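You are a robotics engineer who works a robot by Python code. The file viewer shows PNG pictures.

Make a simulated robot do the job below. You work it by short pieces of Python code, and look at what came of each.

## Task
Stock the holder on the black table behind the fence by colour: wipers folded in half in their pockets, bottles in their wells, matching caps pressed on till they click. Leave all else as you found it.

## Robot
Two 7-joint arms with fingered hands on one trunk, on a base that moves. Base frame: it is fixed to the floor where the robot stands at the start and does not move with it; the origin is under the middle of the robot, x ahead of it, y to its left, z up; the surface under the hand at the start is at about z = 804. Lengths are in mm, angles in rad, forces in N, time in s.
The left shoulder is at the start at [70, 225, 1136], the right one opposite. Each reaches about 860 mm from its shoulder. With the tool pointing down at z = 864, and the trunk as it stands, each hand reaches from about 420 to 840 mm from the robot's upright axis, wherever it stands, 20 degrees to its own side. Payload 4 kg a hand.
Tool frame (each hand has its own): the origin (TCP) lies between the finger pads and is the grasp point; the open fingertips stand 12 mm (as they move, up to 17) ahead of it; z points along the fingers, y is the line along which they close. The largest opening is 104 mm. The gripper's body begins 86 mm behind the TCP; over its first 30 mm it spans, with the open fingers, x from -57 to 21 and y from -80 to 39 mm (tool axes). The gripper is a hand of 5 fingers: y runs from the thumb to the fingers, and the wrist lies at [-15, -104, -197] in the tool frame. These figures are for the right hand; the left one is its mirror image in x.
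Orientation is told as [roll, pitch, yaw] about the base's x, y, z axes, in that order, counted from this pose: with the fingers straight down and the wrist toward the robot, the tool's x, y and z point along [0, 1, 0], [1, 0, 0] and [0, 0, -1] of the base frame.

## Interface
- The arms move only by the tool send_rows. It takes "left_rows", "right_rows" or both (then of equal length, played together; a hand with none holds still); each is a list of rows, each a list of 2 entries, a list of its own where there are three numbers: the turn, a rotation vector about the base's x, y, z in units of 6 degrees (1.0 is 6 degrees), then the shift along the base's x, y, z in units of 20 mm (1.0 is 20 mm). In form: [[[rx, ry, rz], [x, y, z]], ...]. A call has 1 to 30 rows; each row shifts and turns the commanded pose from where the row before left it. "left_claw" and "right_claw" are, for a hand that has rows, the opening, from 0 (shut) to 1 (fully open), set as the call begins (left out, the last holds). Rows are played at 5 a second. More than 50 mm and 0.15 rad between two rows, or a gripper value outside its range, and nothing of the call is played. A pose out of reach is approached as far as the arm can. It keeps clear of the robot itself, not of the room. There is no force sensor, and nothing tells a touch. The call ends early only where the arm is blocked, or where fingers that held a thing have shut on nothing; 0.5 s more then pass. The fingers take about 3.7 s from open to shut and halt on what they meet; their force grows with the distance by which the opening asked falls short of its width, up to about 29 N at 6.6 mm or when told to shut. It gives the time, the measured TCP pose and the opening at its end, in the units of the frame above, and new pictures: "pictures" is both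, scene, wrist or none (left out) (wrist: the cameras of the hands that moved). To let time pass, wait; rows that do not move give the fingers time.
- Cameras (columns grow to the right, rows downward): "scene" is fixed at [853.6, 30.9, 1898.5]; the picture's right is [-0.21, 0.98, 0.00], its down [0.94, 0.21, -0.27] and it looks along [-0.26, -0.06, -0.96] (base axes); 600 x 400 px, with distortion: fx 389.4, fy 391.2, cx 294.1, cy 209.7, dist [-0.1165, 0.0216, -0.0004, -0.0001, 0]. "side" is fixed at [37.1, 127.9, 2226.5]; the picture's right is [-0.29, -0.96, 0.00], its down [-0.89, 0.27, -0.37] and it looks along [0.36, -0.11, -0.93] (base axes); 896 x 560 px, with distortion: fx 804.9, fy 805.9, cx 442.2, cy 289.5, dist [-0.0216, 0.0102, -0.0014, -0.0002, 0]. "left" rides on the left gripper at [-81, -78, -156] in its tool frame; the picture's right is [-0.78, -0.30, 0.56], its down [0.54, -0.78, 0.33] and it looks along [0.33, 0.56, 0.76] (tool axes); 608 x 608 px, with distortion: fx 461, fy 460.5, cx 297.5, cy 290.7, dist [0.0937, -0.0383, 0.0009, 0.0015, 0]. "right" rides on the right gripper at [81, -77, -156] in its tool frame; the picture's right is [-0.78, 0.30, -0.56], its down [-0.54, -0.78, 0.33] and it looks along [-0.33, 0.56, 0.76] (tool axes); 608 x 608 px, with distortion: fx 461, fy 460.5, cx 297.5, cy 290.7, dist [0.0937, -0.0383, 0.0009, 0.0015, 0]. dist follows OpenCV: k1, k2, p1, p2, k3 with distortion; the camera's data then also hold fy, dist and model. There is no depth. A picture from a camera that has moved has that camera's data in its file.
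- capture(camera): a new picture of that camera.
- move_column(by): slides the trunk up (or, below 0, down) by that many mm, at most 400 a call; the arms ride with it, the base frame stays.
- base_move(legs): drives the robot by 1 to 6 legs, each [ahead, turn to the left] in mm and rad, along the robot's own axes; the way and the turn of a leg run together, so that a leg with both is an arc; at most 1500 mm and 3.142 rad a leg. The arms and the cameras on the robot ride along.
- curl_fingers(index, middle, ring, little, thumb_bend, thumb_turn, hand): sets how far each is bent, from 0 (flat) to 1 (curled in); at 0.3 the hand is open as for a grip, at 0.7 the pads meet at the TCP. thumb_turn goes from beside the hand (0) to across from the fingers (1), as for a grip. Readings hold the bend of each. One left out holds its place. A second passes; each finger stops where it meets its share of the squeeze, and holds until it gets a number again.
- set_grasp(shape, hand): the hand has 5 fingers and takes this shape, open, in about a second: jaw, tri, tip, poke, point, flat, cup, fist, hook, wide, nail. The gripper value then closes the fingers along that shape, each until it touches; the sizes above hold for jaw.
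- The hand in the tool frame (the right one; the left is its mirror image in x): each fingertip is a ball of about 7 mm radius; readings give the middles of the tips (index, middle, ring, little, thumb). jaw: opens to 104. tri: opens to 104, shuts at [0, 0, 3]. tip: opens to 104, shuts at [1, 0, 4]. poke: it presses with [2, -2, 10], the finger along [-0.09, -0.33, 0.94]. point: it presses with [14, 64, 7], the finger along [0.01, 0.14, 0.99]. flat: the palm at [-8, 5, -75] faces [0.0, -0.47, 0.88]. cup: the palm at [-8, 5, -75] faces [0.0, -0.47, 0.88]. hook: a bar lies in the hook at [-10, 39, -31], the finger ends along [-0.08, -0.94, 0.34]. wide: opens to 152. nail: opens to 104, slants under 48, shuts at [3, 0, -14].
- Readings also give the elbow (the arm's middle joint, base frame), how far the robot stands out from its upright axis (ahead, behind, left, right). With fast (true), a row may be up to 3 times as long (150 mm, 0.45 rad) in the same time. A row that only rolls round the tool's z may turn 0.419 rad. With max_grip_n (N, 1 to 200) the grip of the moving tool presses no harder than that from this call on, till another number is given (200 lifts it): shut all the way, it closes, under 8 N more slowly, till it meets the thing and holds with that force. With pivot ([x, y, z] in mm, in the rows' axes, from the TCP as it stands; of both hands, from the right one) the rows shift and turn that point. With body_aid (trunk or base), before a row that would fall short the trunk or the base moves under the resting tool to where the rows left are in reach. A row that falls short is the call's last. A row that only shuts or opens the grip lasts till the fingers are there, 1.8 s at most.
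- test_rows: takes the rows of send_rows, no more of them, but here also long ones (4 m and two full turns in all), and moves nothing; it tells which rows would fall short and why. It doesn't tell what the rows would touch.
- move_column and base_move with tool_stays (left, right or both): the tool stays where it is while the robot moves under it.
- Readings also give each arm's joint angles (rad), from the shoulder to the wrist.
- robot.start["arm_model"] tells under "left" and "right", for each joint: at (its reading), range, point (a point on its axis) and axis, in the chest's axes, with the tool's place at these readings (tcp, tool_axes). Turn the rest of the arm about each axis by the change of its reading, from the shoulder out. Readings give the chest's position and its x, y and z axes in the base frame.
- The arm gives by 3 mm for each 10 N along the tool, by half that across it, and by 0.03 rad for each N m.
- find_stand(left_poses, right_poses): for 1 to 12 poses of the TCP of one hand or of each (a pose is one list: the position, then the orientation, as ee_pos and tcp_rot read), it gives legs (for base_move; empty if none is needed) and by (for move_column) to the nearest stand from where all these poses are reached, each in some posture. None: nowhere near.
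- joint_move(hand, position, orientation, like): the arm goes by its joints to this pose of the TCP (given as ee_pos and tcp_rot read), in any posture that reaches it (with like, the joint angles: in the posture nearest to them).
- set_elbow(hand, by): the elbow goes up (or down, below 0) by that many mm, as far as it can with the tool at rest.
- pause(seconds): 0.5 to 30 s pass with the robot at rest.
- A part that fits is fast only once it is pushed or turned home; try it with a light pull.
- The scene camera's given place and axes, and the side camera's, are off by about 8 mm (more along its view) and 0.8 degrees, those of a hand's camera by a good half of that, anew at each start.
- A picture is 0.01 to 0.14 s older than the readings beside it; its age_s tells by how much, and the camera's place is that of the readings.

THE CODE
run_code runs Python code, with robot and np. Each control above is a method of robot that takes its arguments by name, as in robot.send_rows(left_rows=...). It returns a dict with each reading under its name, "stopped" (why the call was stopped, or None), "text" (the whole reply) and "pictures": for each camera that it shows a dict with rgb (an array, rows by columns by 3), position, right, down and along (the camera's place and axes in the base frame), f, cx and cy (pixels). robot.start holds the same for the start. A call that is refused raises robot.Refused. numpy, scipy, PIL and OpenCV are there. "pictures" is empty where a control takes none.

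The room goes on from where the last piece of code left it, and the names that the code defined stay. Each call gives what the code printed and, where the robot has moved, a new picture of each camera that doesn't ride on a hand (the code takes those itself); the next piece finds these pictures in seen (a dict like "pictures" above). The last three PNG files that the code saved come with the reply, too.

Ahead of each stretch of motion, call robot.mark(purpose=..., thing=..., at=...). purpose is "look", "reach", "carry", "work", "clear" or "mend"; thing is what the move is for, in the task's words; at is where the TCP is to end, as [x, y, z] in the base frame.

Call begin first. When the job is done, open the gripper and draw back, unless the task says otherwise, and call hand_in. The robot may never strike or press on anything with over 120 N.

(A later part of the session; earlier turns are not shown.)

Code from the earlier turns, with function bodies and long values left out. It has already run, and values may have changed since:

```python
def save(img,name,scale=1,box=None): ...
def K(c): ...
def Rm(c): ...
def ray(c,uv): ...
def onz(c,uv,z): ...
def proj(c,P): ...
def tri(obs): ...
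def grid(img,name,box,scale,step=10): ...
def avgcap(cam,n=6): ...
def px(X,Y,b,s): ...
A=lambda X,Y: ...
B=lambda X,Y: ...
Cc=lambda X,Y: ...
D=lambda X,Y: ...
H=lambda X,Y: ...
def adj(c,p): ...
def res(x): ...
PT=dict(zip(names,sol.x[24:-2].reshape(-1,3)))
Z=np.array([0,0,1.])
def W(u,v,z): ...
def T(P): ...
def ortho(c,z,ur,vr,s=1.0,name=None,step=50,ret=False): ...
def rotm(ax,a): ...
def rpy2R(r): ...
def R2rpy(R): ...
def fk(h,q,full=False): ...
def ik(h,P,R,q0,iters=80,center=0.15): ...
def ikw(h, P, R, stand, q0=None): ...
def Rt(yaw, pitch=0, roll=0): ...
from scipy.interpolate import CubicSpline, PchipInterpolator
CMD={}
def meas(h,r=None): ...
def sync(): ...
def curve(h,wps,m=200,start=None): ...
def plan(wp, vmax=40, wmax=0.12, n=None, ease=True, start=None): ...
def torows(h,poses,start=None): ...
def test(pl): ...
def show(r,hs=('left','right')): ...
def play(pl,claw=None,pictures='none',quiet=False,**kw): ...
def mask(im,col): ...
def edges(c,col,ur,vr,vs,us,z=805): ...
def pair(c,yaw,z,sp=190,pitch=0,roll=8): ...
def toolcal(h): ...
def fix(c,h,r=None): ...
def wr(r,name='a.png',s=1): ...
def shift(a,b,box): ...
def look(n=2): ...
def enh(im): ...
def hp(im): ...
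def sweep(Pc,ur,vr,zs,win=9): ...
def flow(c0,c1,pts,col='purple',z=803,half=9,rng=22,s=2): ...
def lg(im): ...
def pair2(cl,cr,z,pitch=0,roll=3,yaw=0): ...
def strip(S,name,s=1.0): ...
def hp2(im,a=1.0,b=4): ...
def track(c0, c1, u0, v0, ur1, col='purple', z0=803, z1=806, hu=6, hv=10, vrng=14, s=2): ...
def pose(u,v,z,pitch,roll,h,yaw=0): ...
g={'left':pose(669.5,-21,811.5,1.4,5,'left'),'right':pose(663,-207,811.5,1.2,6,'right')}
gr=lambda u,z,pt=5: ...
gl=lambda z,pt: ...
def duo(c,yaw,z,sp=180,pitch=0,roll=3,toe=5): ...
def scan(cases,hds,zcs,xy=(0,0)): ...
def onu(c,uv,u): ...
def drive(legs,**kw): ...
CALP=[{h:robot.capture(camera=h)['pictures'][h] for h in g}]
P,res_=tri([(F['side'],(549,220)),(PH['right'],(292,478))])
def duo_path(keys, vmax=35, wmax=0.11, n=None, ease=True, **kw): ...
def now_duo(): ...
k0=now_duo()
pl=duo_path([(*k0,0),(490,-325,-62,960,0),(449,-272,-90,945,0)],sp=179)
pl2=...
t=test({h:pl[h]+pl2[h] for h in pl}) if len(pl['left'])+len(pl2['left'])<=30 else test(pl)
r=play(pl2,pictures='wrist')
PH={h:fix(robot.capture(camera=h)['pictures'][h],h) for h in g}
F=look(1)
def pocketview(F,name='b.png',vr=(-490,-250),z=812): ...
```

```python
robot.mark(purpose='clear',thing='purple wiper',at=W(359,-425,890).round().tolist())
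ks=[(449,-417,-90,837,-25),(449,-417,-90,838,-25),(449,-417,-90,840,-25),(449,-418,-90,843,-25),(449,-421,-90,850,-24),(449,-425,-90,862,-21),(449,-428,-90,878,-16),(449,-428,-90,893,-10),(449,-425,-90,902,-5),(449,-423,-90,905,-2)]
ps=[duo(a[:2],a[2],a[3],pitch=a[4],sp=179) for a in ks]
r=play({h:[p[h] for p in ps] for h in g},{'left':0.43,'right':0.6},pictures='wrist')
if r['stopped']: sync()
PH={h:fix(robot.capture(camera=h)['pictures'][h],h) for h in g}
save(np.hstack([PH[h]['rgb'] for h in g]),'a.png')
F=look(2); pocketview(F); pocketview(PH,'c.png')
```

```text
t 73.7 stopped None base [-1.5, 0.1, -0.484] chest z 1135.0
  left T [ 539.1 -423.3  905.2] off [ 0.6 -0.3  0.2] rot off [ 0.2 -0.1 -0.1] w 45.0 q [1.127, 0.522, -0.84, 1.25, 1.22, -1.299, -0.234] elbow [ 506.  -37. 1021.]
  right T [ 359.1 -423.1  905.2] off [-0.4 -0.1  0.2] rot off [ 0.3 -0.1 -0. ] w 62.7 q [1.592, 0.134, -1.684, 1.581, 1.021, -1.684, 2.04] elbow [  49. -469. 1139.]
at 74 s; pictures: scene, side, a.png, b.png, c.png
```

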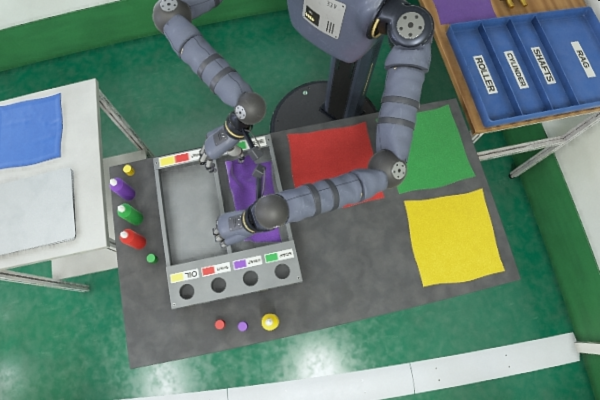

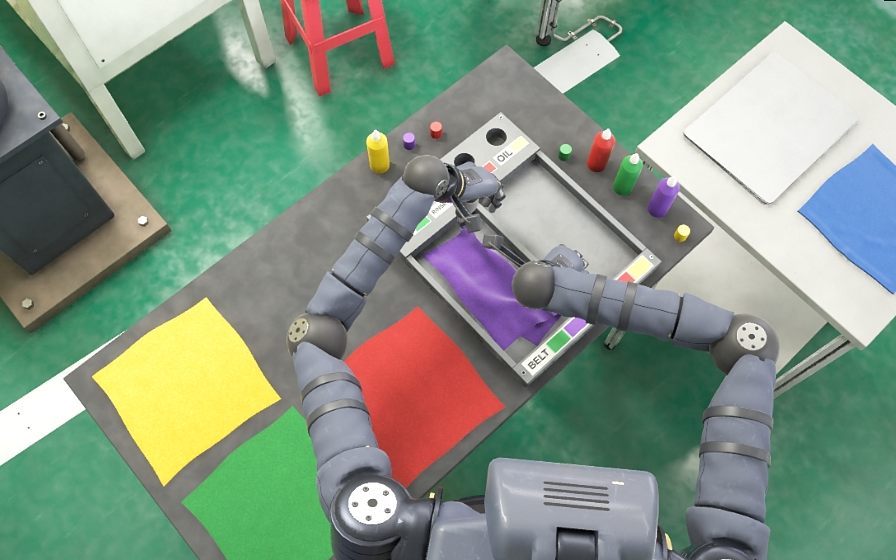

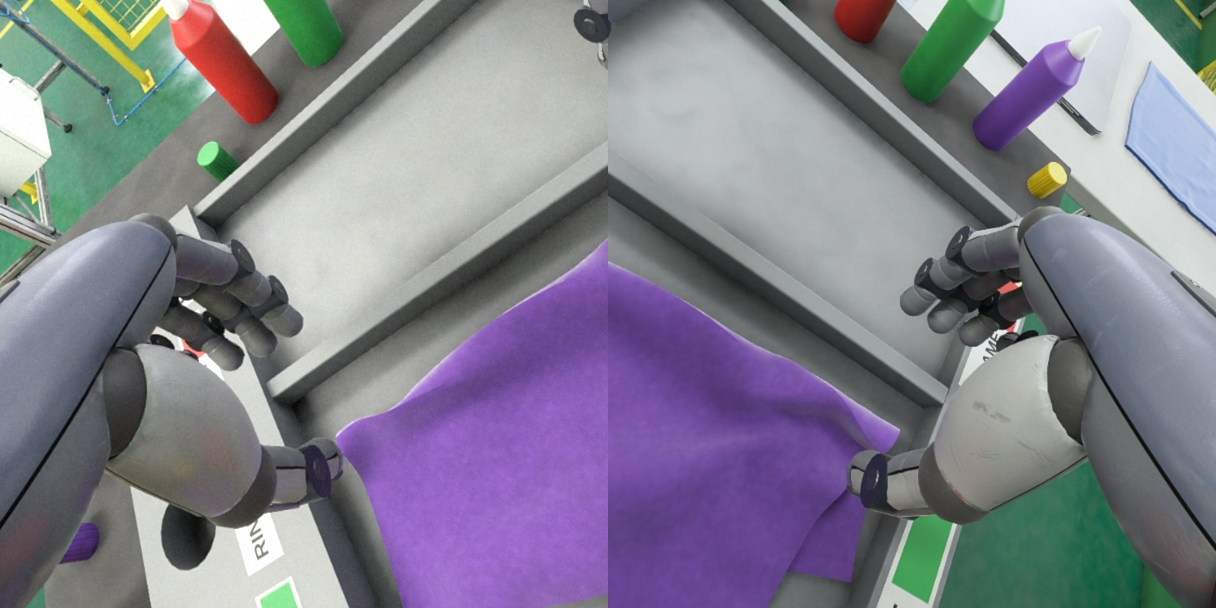

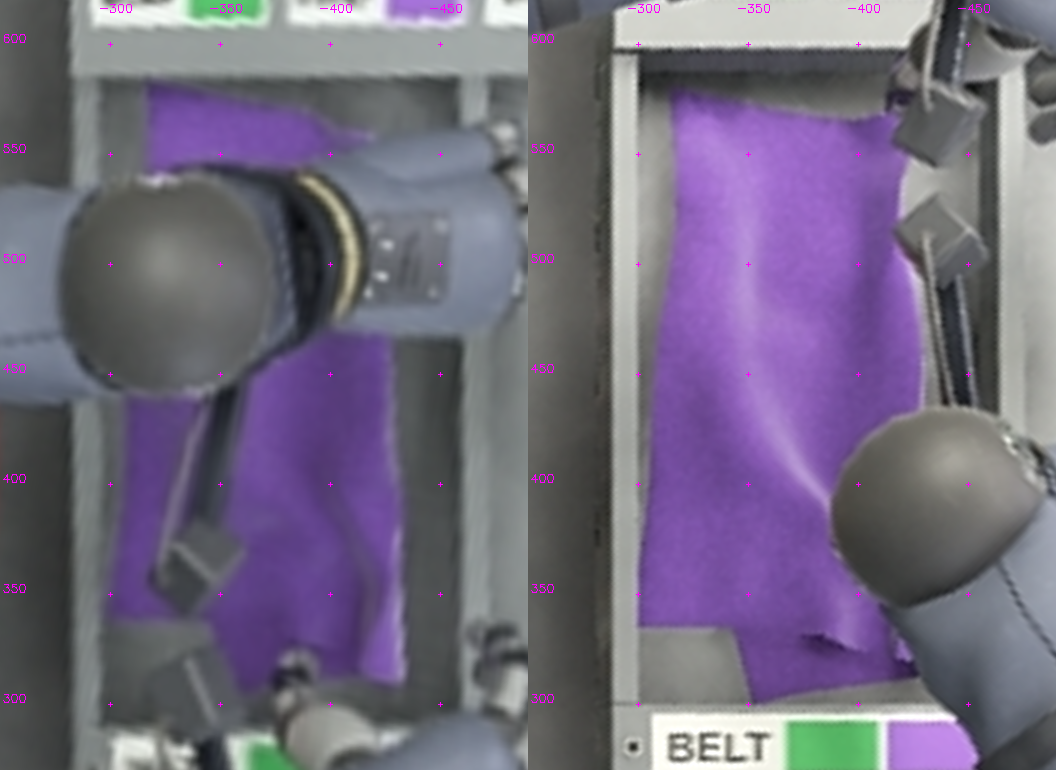

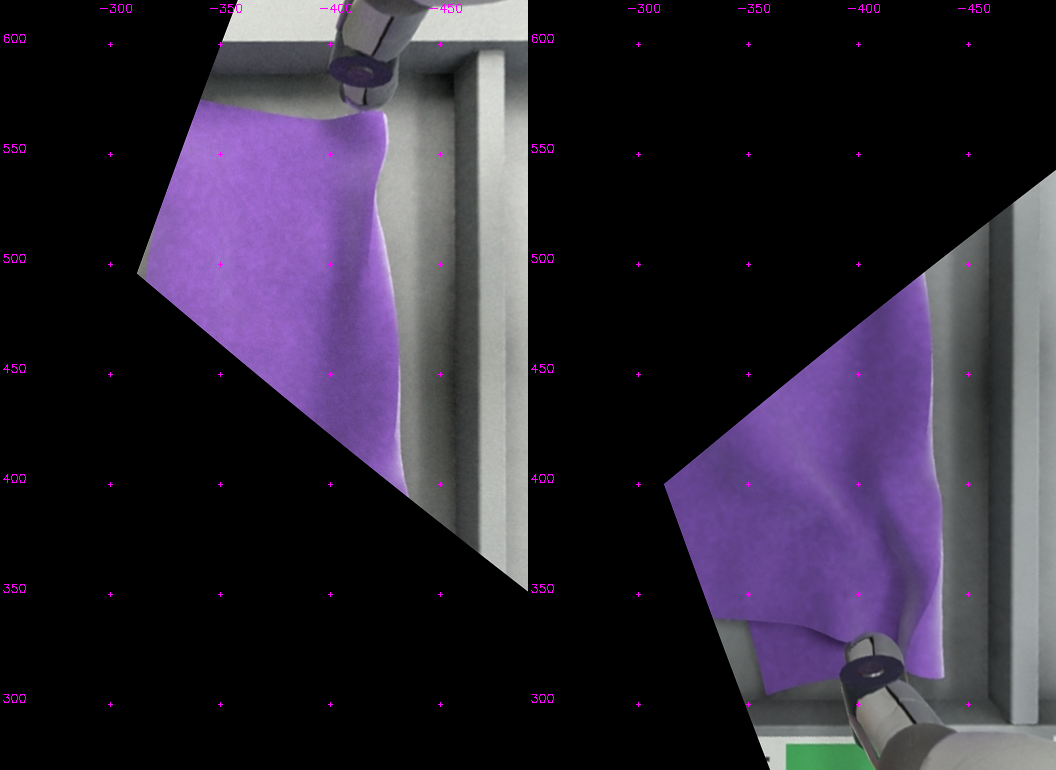

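```python
CALP.append({h:robot.capture(camera=h)['pictures'][h] for h in g})
def thumb(u,v,z,pitch=18,yaw=-90,tip=(0,-59,2.2)):
    R=Rt(yaw,pitch,0); return (W(u,v,z)-R@np.array(tip),R)
robot.mark(purpose='mend',thing='purple wiper',at=thumb(325,-314,811)[0].round().tolist())
pl=plan({'right':[thumb(318,-366,850,15),thumb(316,-365,825),thumb(316,-365,811)]},vmax=14)
p2=plan({'right':[thumb(325,-314,811)]},vmax=10,start={'right':pl['right'][-1]})
t=test({'right':pl['right']+p2['right']})
if 'every row is in reach' in t['text']:
    r=play(pl,{'right':1.0},pictures='wrist'); print(r['right_fingertips']); wr(r,s=1.3)
```

```text
every row is in reach
right fingertips at the last pose, as now bent (base frame): [[469.0, -234.0, 840.0], [454.0, -241.0, 840.0], [438.0, -247.0, 844.0], [423.0, -248.0, 853.0], [433.0, -169.0, 817.0]]
t 75.9 stopped None base [-1.5, 0.1, -0.484] chest z 1133.3
  right T [ 316.2 -420.5  832.5] off [ 0.2 -0.1  1.2] rot off [ 0.1 -0.1  0.2] w 98.6 q [1.503, 0.017, -1.953, 1.655, 0.785, -1.887, 2.351] elbow [  78. -446. 1103.]
[[6.2, 59.1, 2.7], [-10.7, 58.7, 3.7], [-27.3, 59.6, -0.1], [-43.7, 53.3, -19.0], [0.1, -59.8, 1.7]]
at 76 s; pictures: scene, side, a.png
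```

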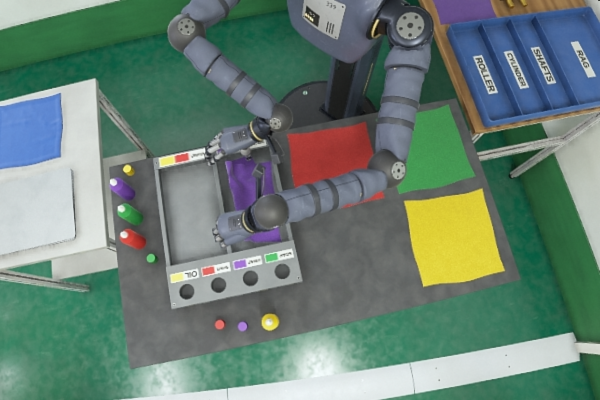

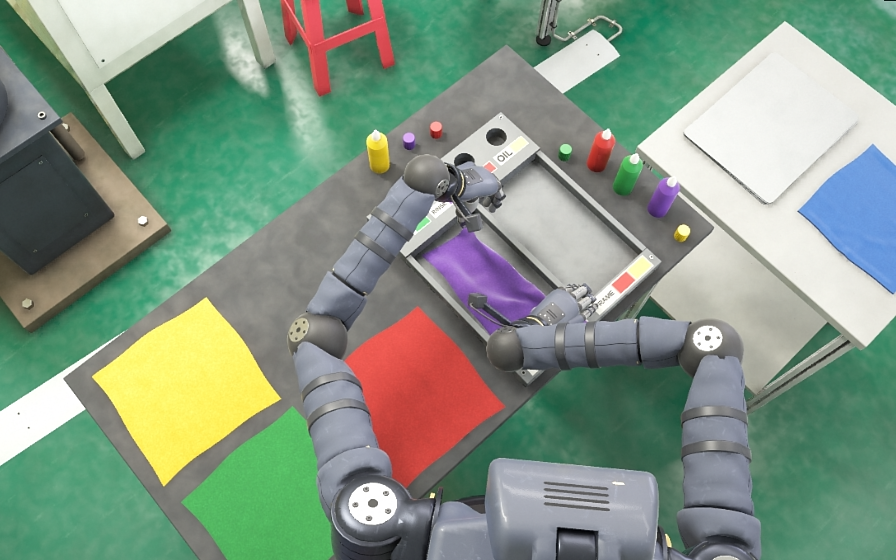

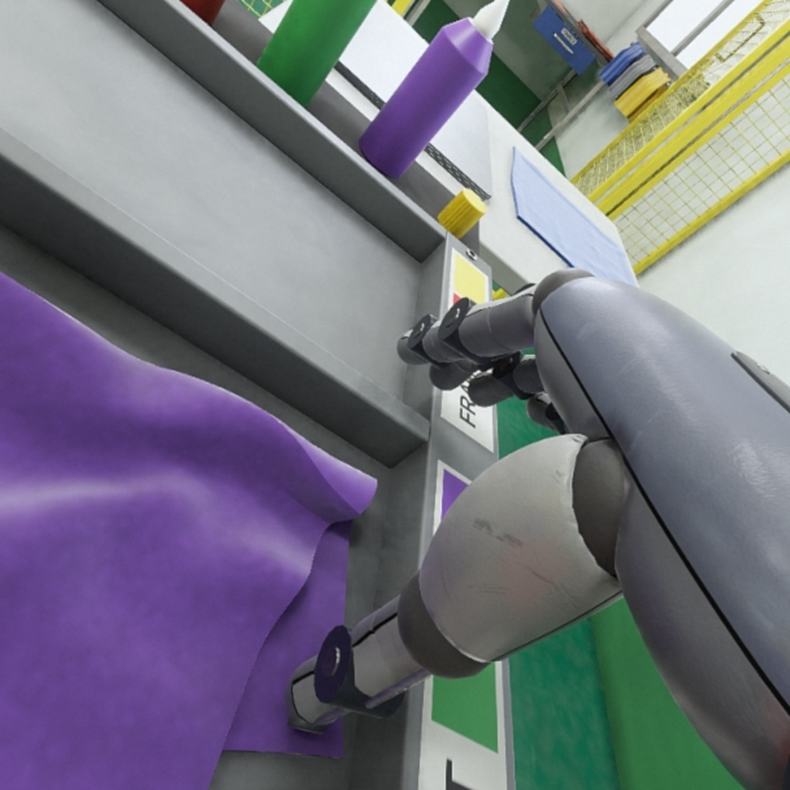

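```python
p2=plan({'right':[thumb(318,-350,809.7),thumb(326,-315,809.7)]},vmax=9)
r=play(p2,pictures='wrist'); print(r['right_fingertips'])
PH={h:fix(robot.capture(camera=h)['pictures'][h],h) for h in g}
save(np.hstack([PH[h]['rgb'] for h in g]),'a.png')
F=look(2); pocketview(F,z=809); pocketview(PH,'c.png',z=809)
```

```text
t 77.7 stopped None base [-1.5, 0.1, -0.484] chest z 1135.7
  right T [ 325.5 -371.4  832. ] off [-0.5 -1.   2. ] rot off [0.4 0.  0.2] w 101.2 q [1.405, -0.07, -1.871, 1.632, 0.735, -2.012, 2.353] elbow [  97. -421. 1076.]
[[6.2, 59.1, 2.7], [-10.7, 58.7, 3.7], [-27.3, 59.6, -0.1], [-42.9, 54.9, -17.7], [0.1, -59.8, 1.7]]
at 78 s; pictures: scene, side, a.png, b.png, c.png
```

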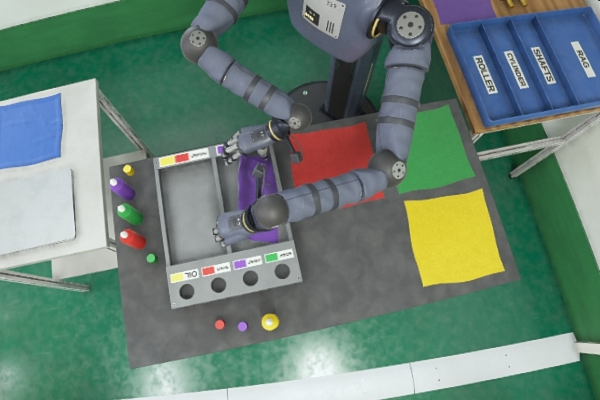

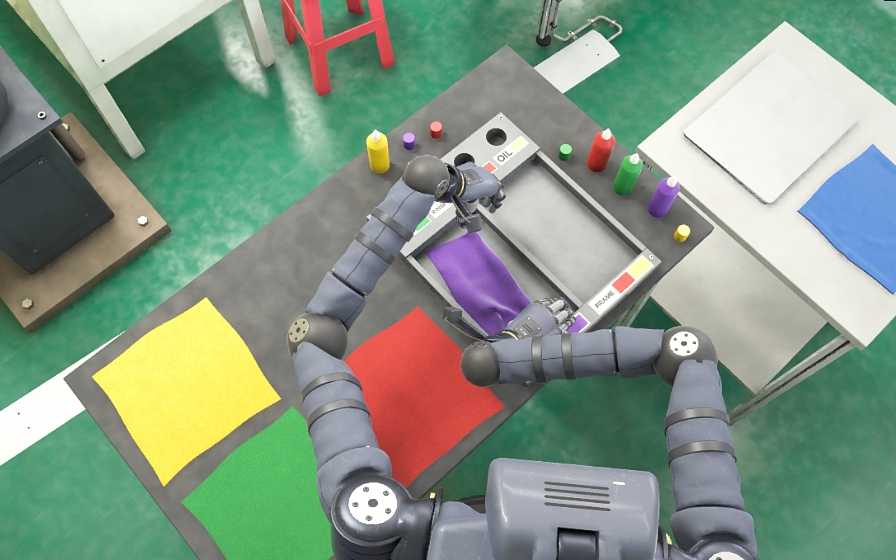

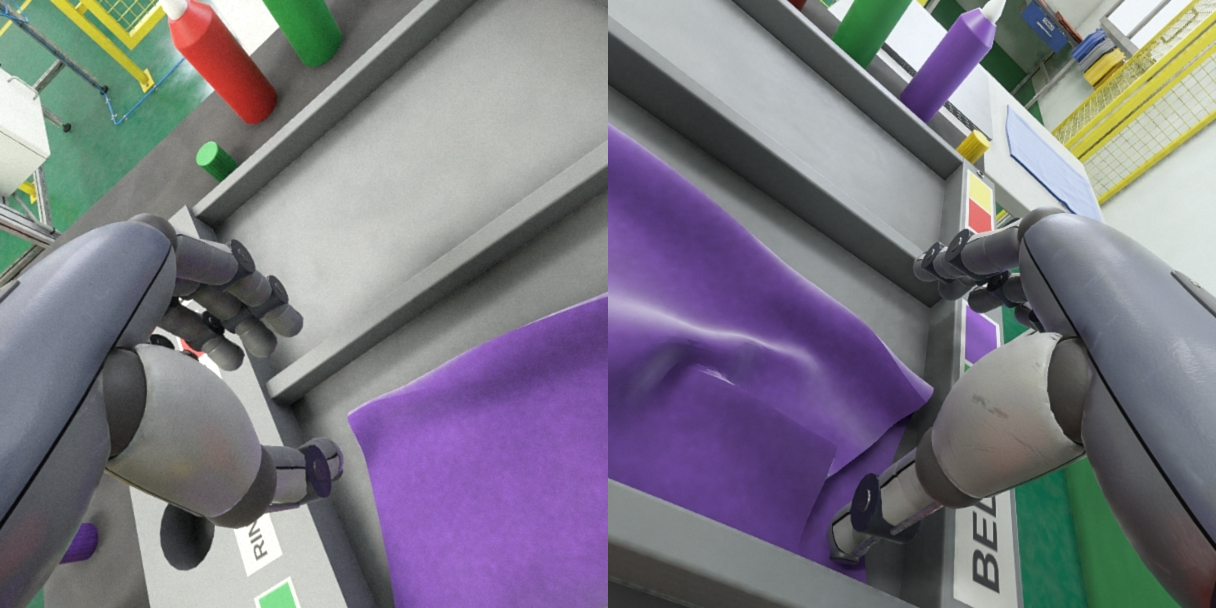

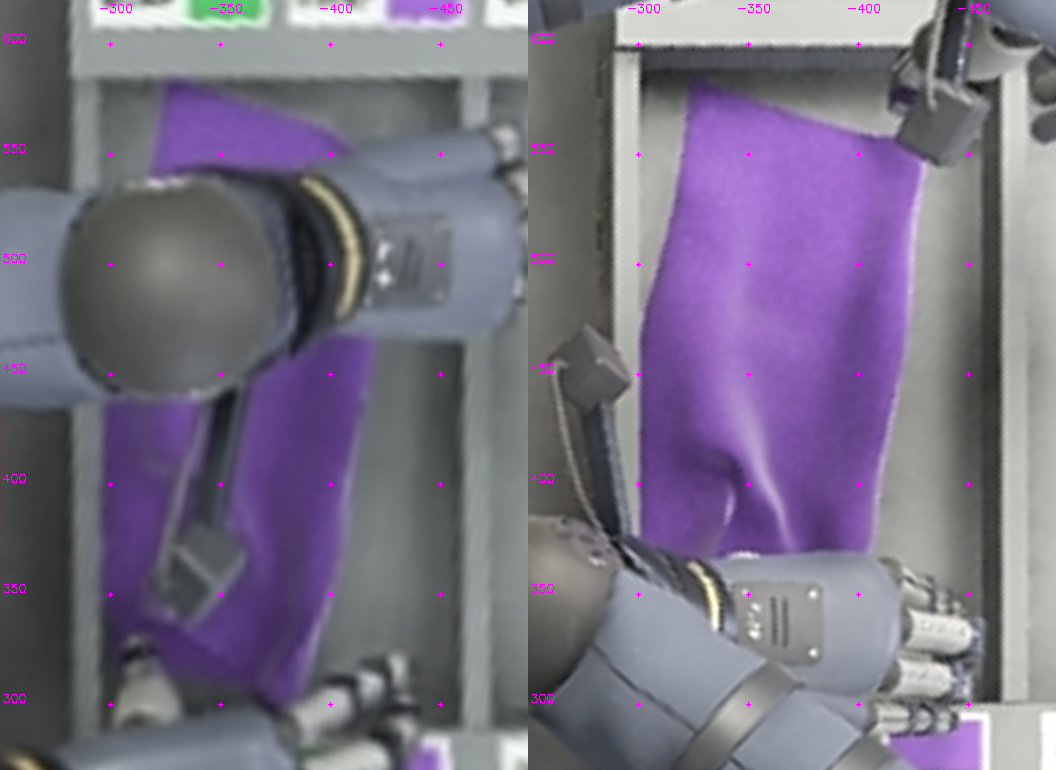

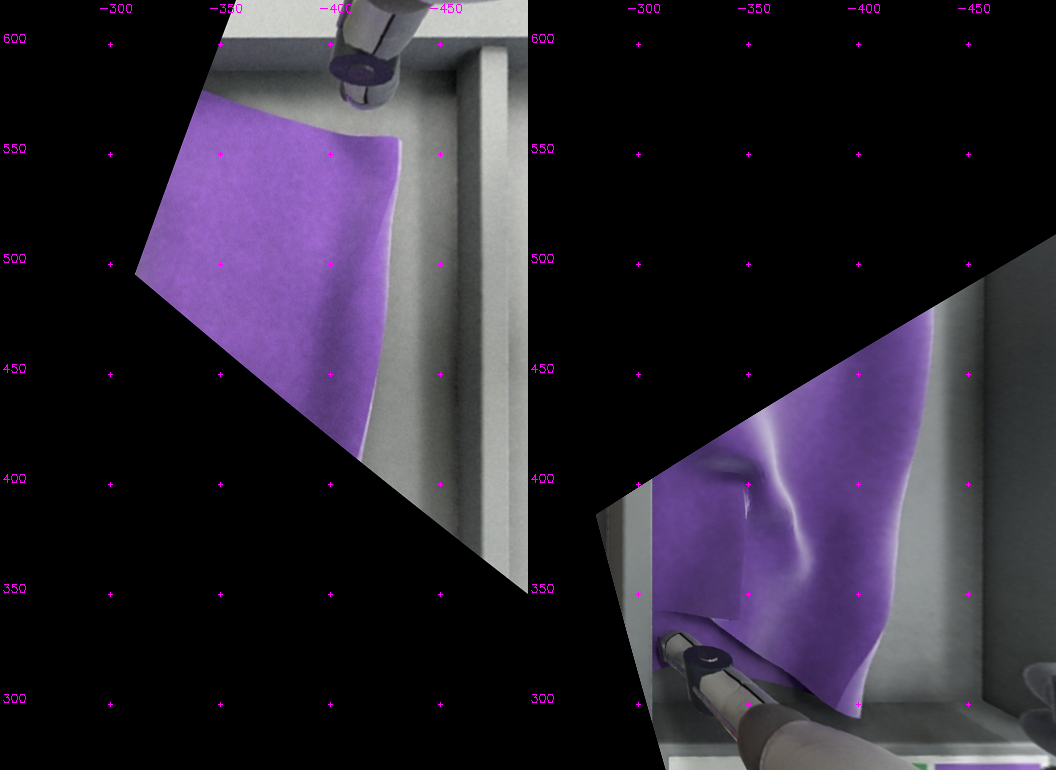

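```python
robot.mark(purpose='mend',thing='purple wiper',at=thumb(340,-400,812)[0].round().tolist())
pl={'right':[thumb(u,v,z) for u,v,z in ((326,-316,817),(328,-322,826),(333,-338,830),(339,-352,827),(341,-357,819),(341,-357,812.5),(341,-358,812),(341,-363,812),(341,-369,812),(341,-373,812))]}
r=play(pl,pictures='wrist'); wr(r,s=1.3)
F=look(2); pocketview(F,z=809)
```

```text
t 80.0 stopped None base [-1.5, 0.1, -0.484] chest z 1135.9
  right T [ 340.6 -428.5  833.2] off [-0.4 -0.1  0.9] rot off [0.3 0.  0.2] w 102.0 q [1.443, -0.005, -1.885, 1.539, 0.71, -1.88, 2.246] elbow [  83. -438. 1088.]
at 80 s; pictures: scene, side, a.png, b.png
```

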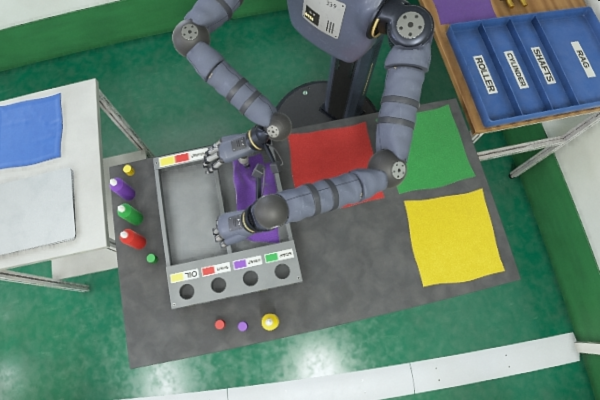

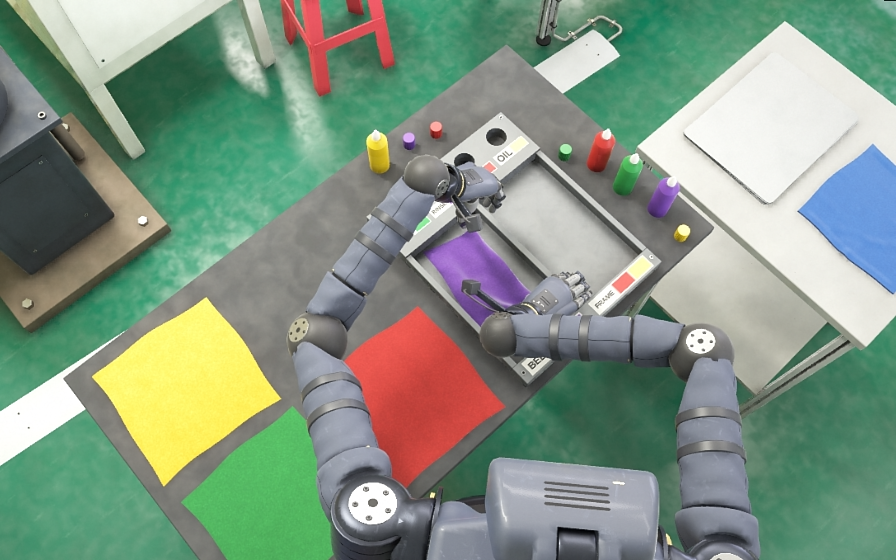

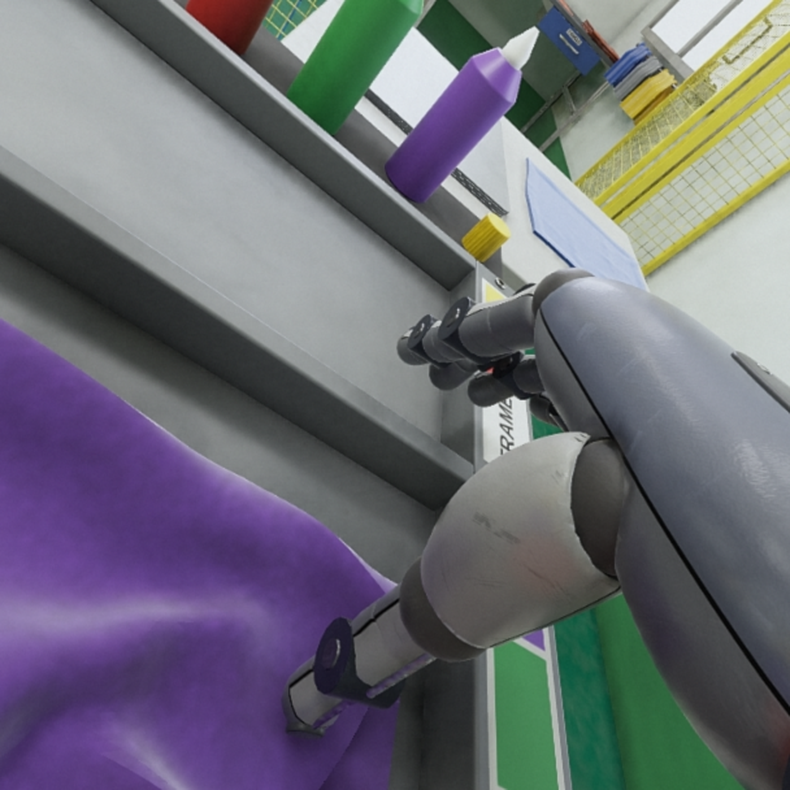

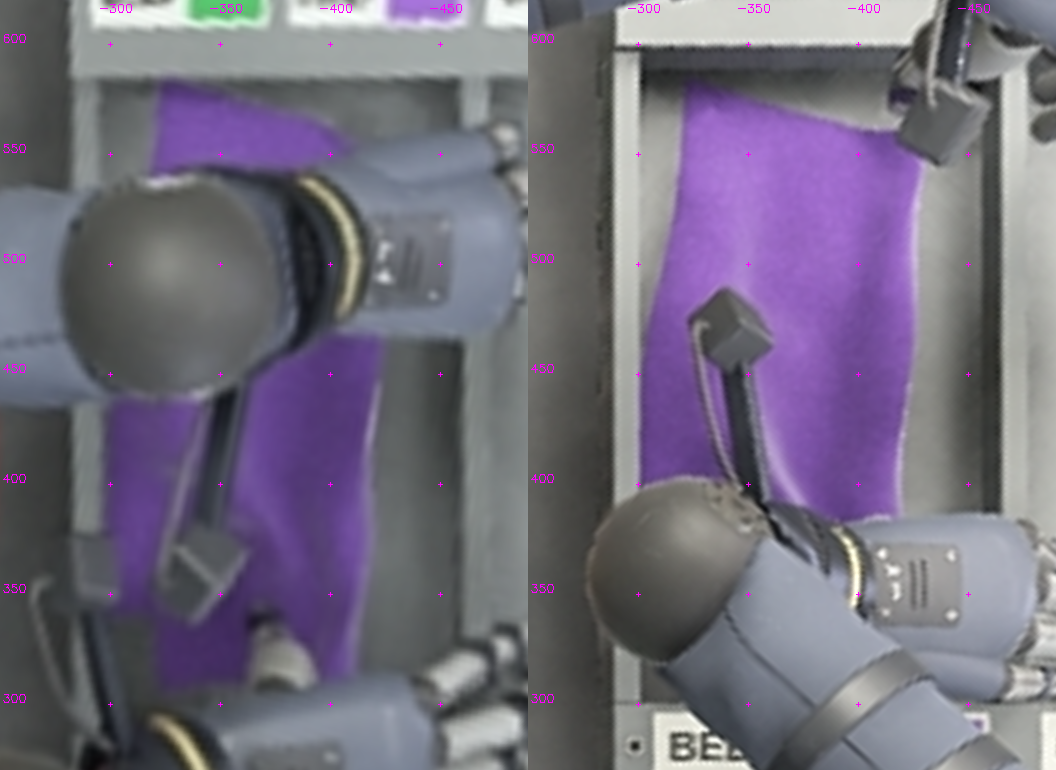

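```python
def spread(th,ix,pitch,z,roll=-14):
    d=np.array(ix)-np.array(th); dist=np.linalg.norm(d); y2=np.sqrt(dist**2-36)
    yaw=np.degrees(np.arctan2(d[1],d[0])-np.arctan2(6,y2)); R=Rt(yaw,pitch,roll)
    return (W(*th,z)-R@np.array([0,-y2/2,3.]),R),(y2-15)/104
a,wa=spread((321,-334),(343,-372),3.6,808.6); b,wb=spread((330,-320),(343,-408),1.8,808.6); print(wa,wb,T(a[0]),T(b[0]))
p1=plan({'right':[(W(338,-415,846),Rt(-87,16,-2)),(W(331,-362,846),Rt(-75,9,-10)),(a[0]+20*Z,a[1])]},n=12)
pl={'right':p1['right']+[(a[0]+dz*Z,a[1]) for dz in (13,6,2,0)]}
t=test(pl)
if 'every row is in reach' in t['text']:
    r=play(pl,{'right':round(wa,3)},pictures='wrist'); print(r['right_fingertips']); wr(r,s=1.3)
    if r['stopped']: sync()
```

```text
0.27401083021022205 0.7091583149471823 [ 329.8092453  -353.65090123  812.87074679] [ 334.223926   -364.06687755  812.90334198]
every row is in reach
right fingertips at the last pose, as now bent (base frame): [[493.0, -223.0, 812.0], [481.0, -235.0, 816.0], [471.0, -246.0, 824.0], [460.0, -250.0, 844.0], [403.0, -146.0, 807.0]]
t 83.6 stopped None base [-1.6, 0.1, -0.482] chest z 1135.9
  right T [ 331.  -352.8  817.7] off [1.2 0.8 4.8] rot off [ 0.1 -0.2 -0.1] w 28.8 q [1.403, -0.03, -1.806, 1.614, 0.812, -1.826, 1.876] elbow [  88. -430. 1077.]
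[[6.3, 21.4, 4.0], [-11.2, 22.0, 4.1], [-28.3, 21.9, 0.1], [-42.9, 24.1, -12.0], [-1.1, -22.0, 3.3]]
at 84 s; pictures: scene, side, a.png
```

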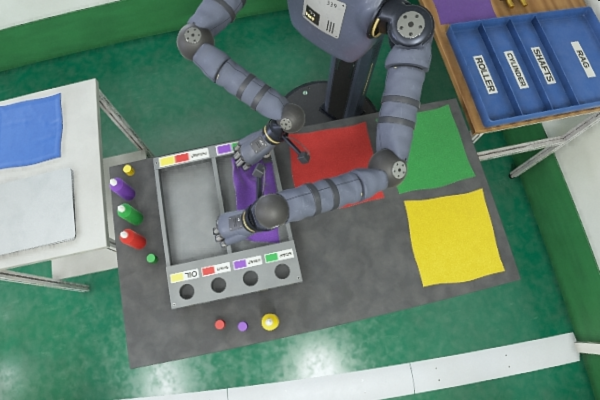

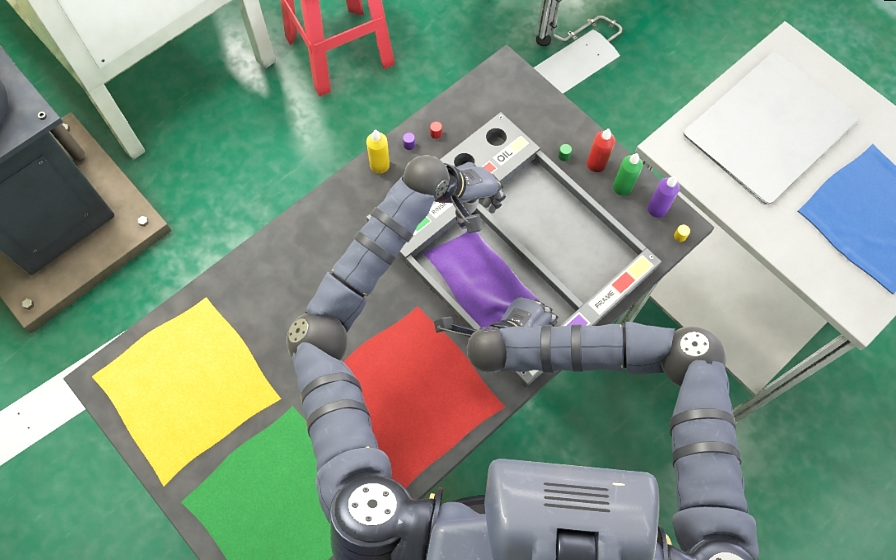

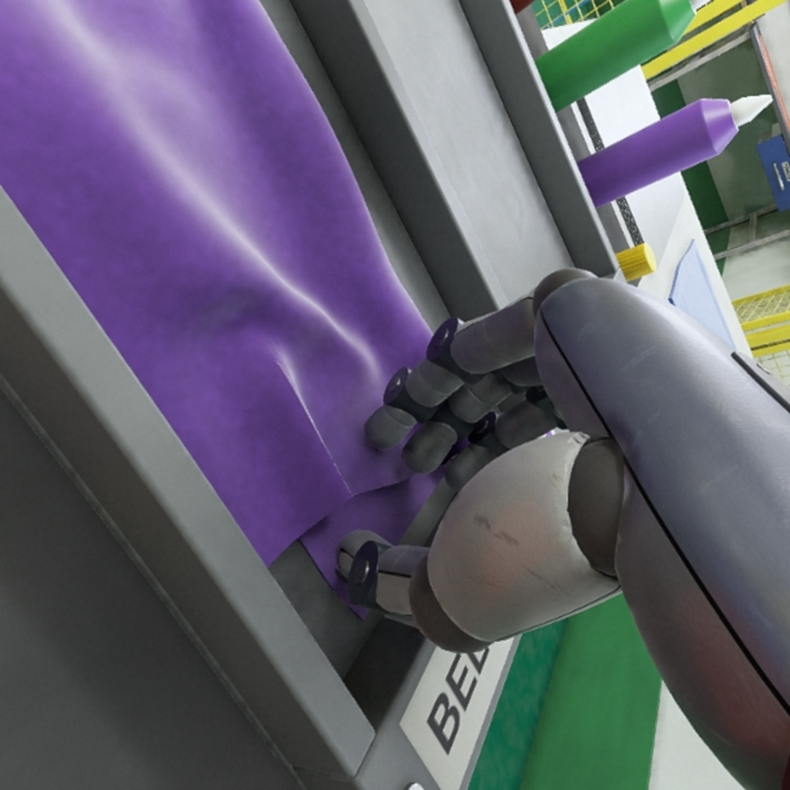

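```python
b=(b[0]+0.6*Z,b[1])
pl=plan({'right':[b]},n=7,ease=False); pl['right'].append(b)
r=play(pl,{'right':round(wb,3)},pictures='wrist'); print(r['right_fingertips']); wr(r,s=1.3)
if r['stopped']: sync()
F=look(2); pocketview(F,z=809)
```

```text
t 85.6 stopped None base [-1.5, 0.1, -0.484] chest z 1135.6
  right T [ 334.4 -364.3  817.2] off [ 0.1 -0.2  3.7] rot off [ 0.1 -0.1  0.2] w 45.3 q [1.299, -0.079, -1.658, 1.419, 0.806, -1.984, 1.943] elbow [  95. -414. 1046.]
[[6.1, 30.9, 3.6], [-10.9, 28.6, 4.4], [-27.4, 24.2, 1.2], [-42.6, 26.4, -12.3], [-1.8, -32.2, 3.0]]
at 86 s; pictures: scene, side, a.png, b.png
```

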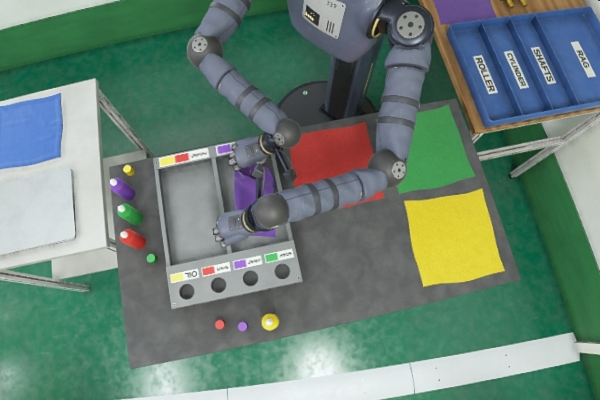

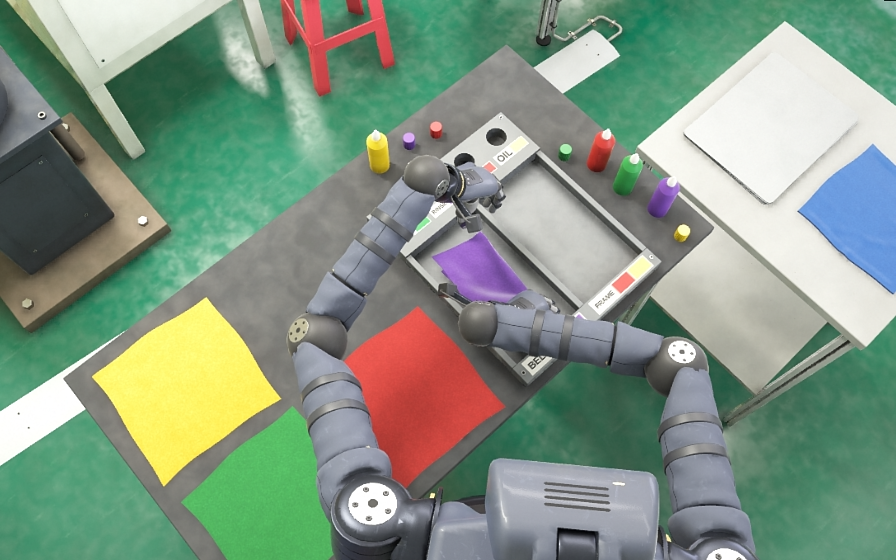

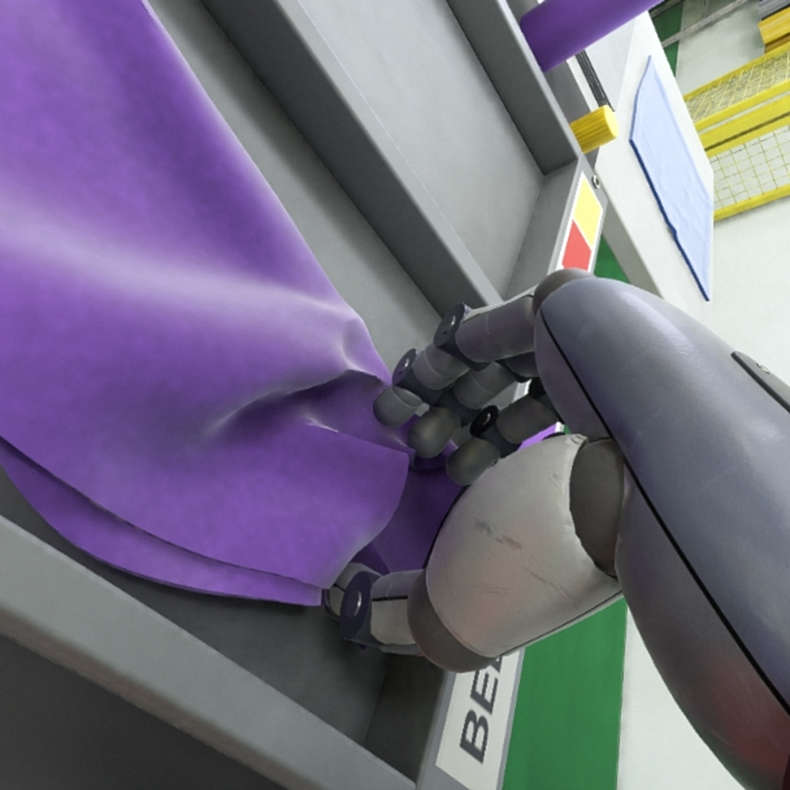

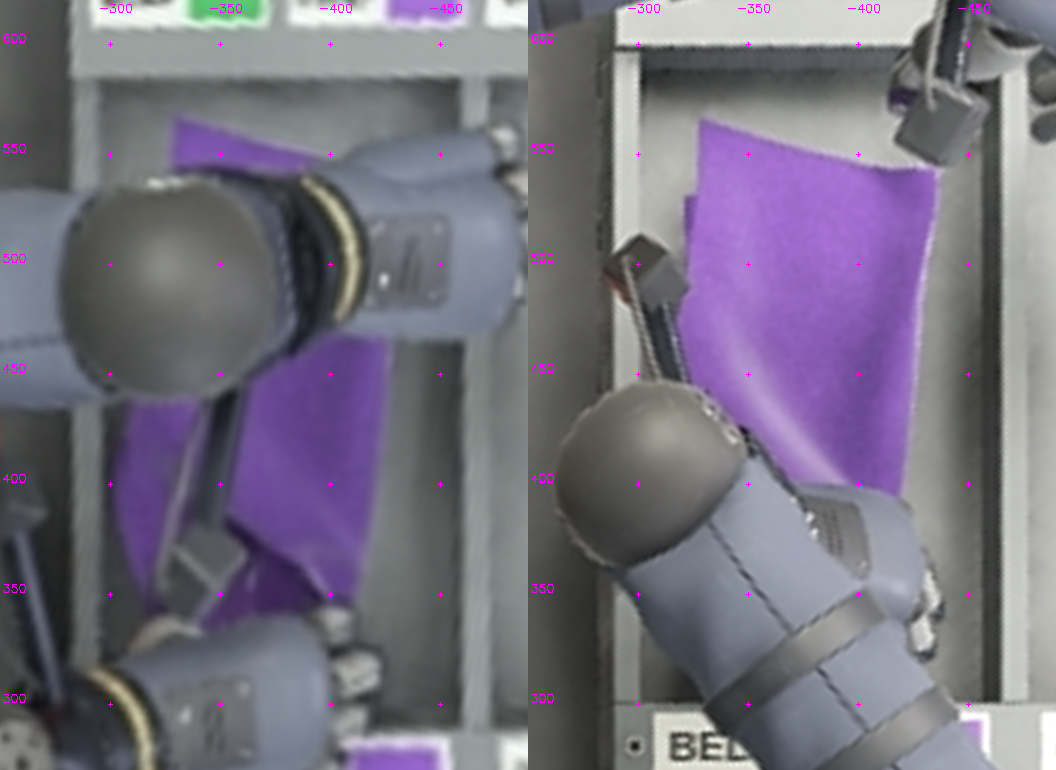

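```python
robot.mark(purpose='clear',thing='purple wiper',at=W(345,-385,900).round().tolist())
c=CMD['right']
r=play(plan({'right':[(c[0]+25*Z,c[1]),(W(345,-385,900),Rt(-75,0,0))]},vmax=25),{'right':0.43},pictures='wrist')
if r['stopped']: sync()
PH={h:fix(robot.capture(camera=h)['pictures'][h],h) for h in g}
save(np.hstack([PH[h]['rgb'] for h in g]),'a.png')
F=look(2); pocketview(F,z=809); pocketview(PH,'c.png',z=809)
```

```text
t 87.3 stopped None base [-1.6, 0.1, -0.484] chest z 1137.6
  right T [ 344.1 -385.3  899.9] off [-0.9 -0.3 -0.1] rot off [-0.   0.   0.2] w 43.1 q [1.524, 0.133, -1.644, 1.717, 0.918, -1.756, 1.95] elbow [  50. -468. 1120.]
at 87 s; pictures: scene, side, a.png, b.png, c.png
```

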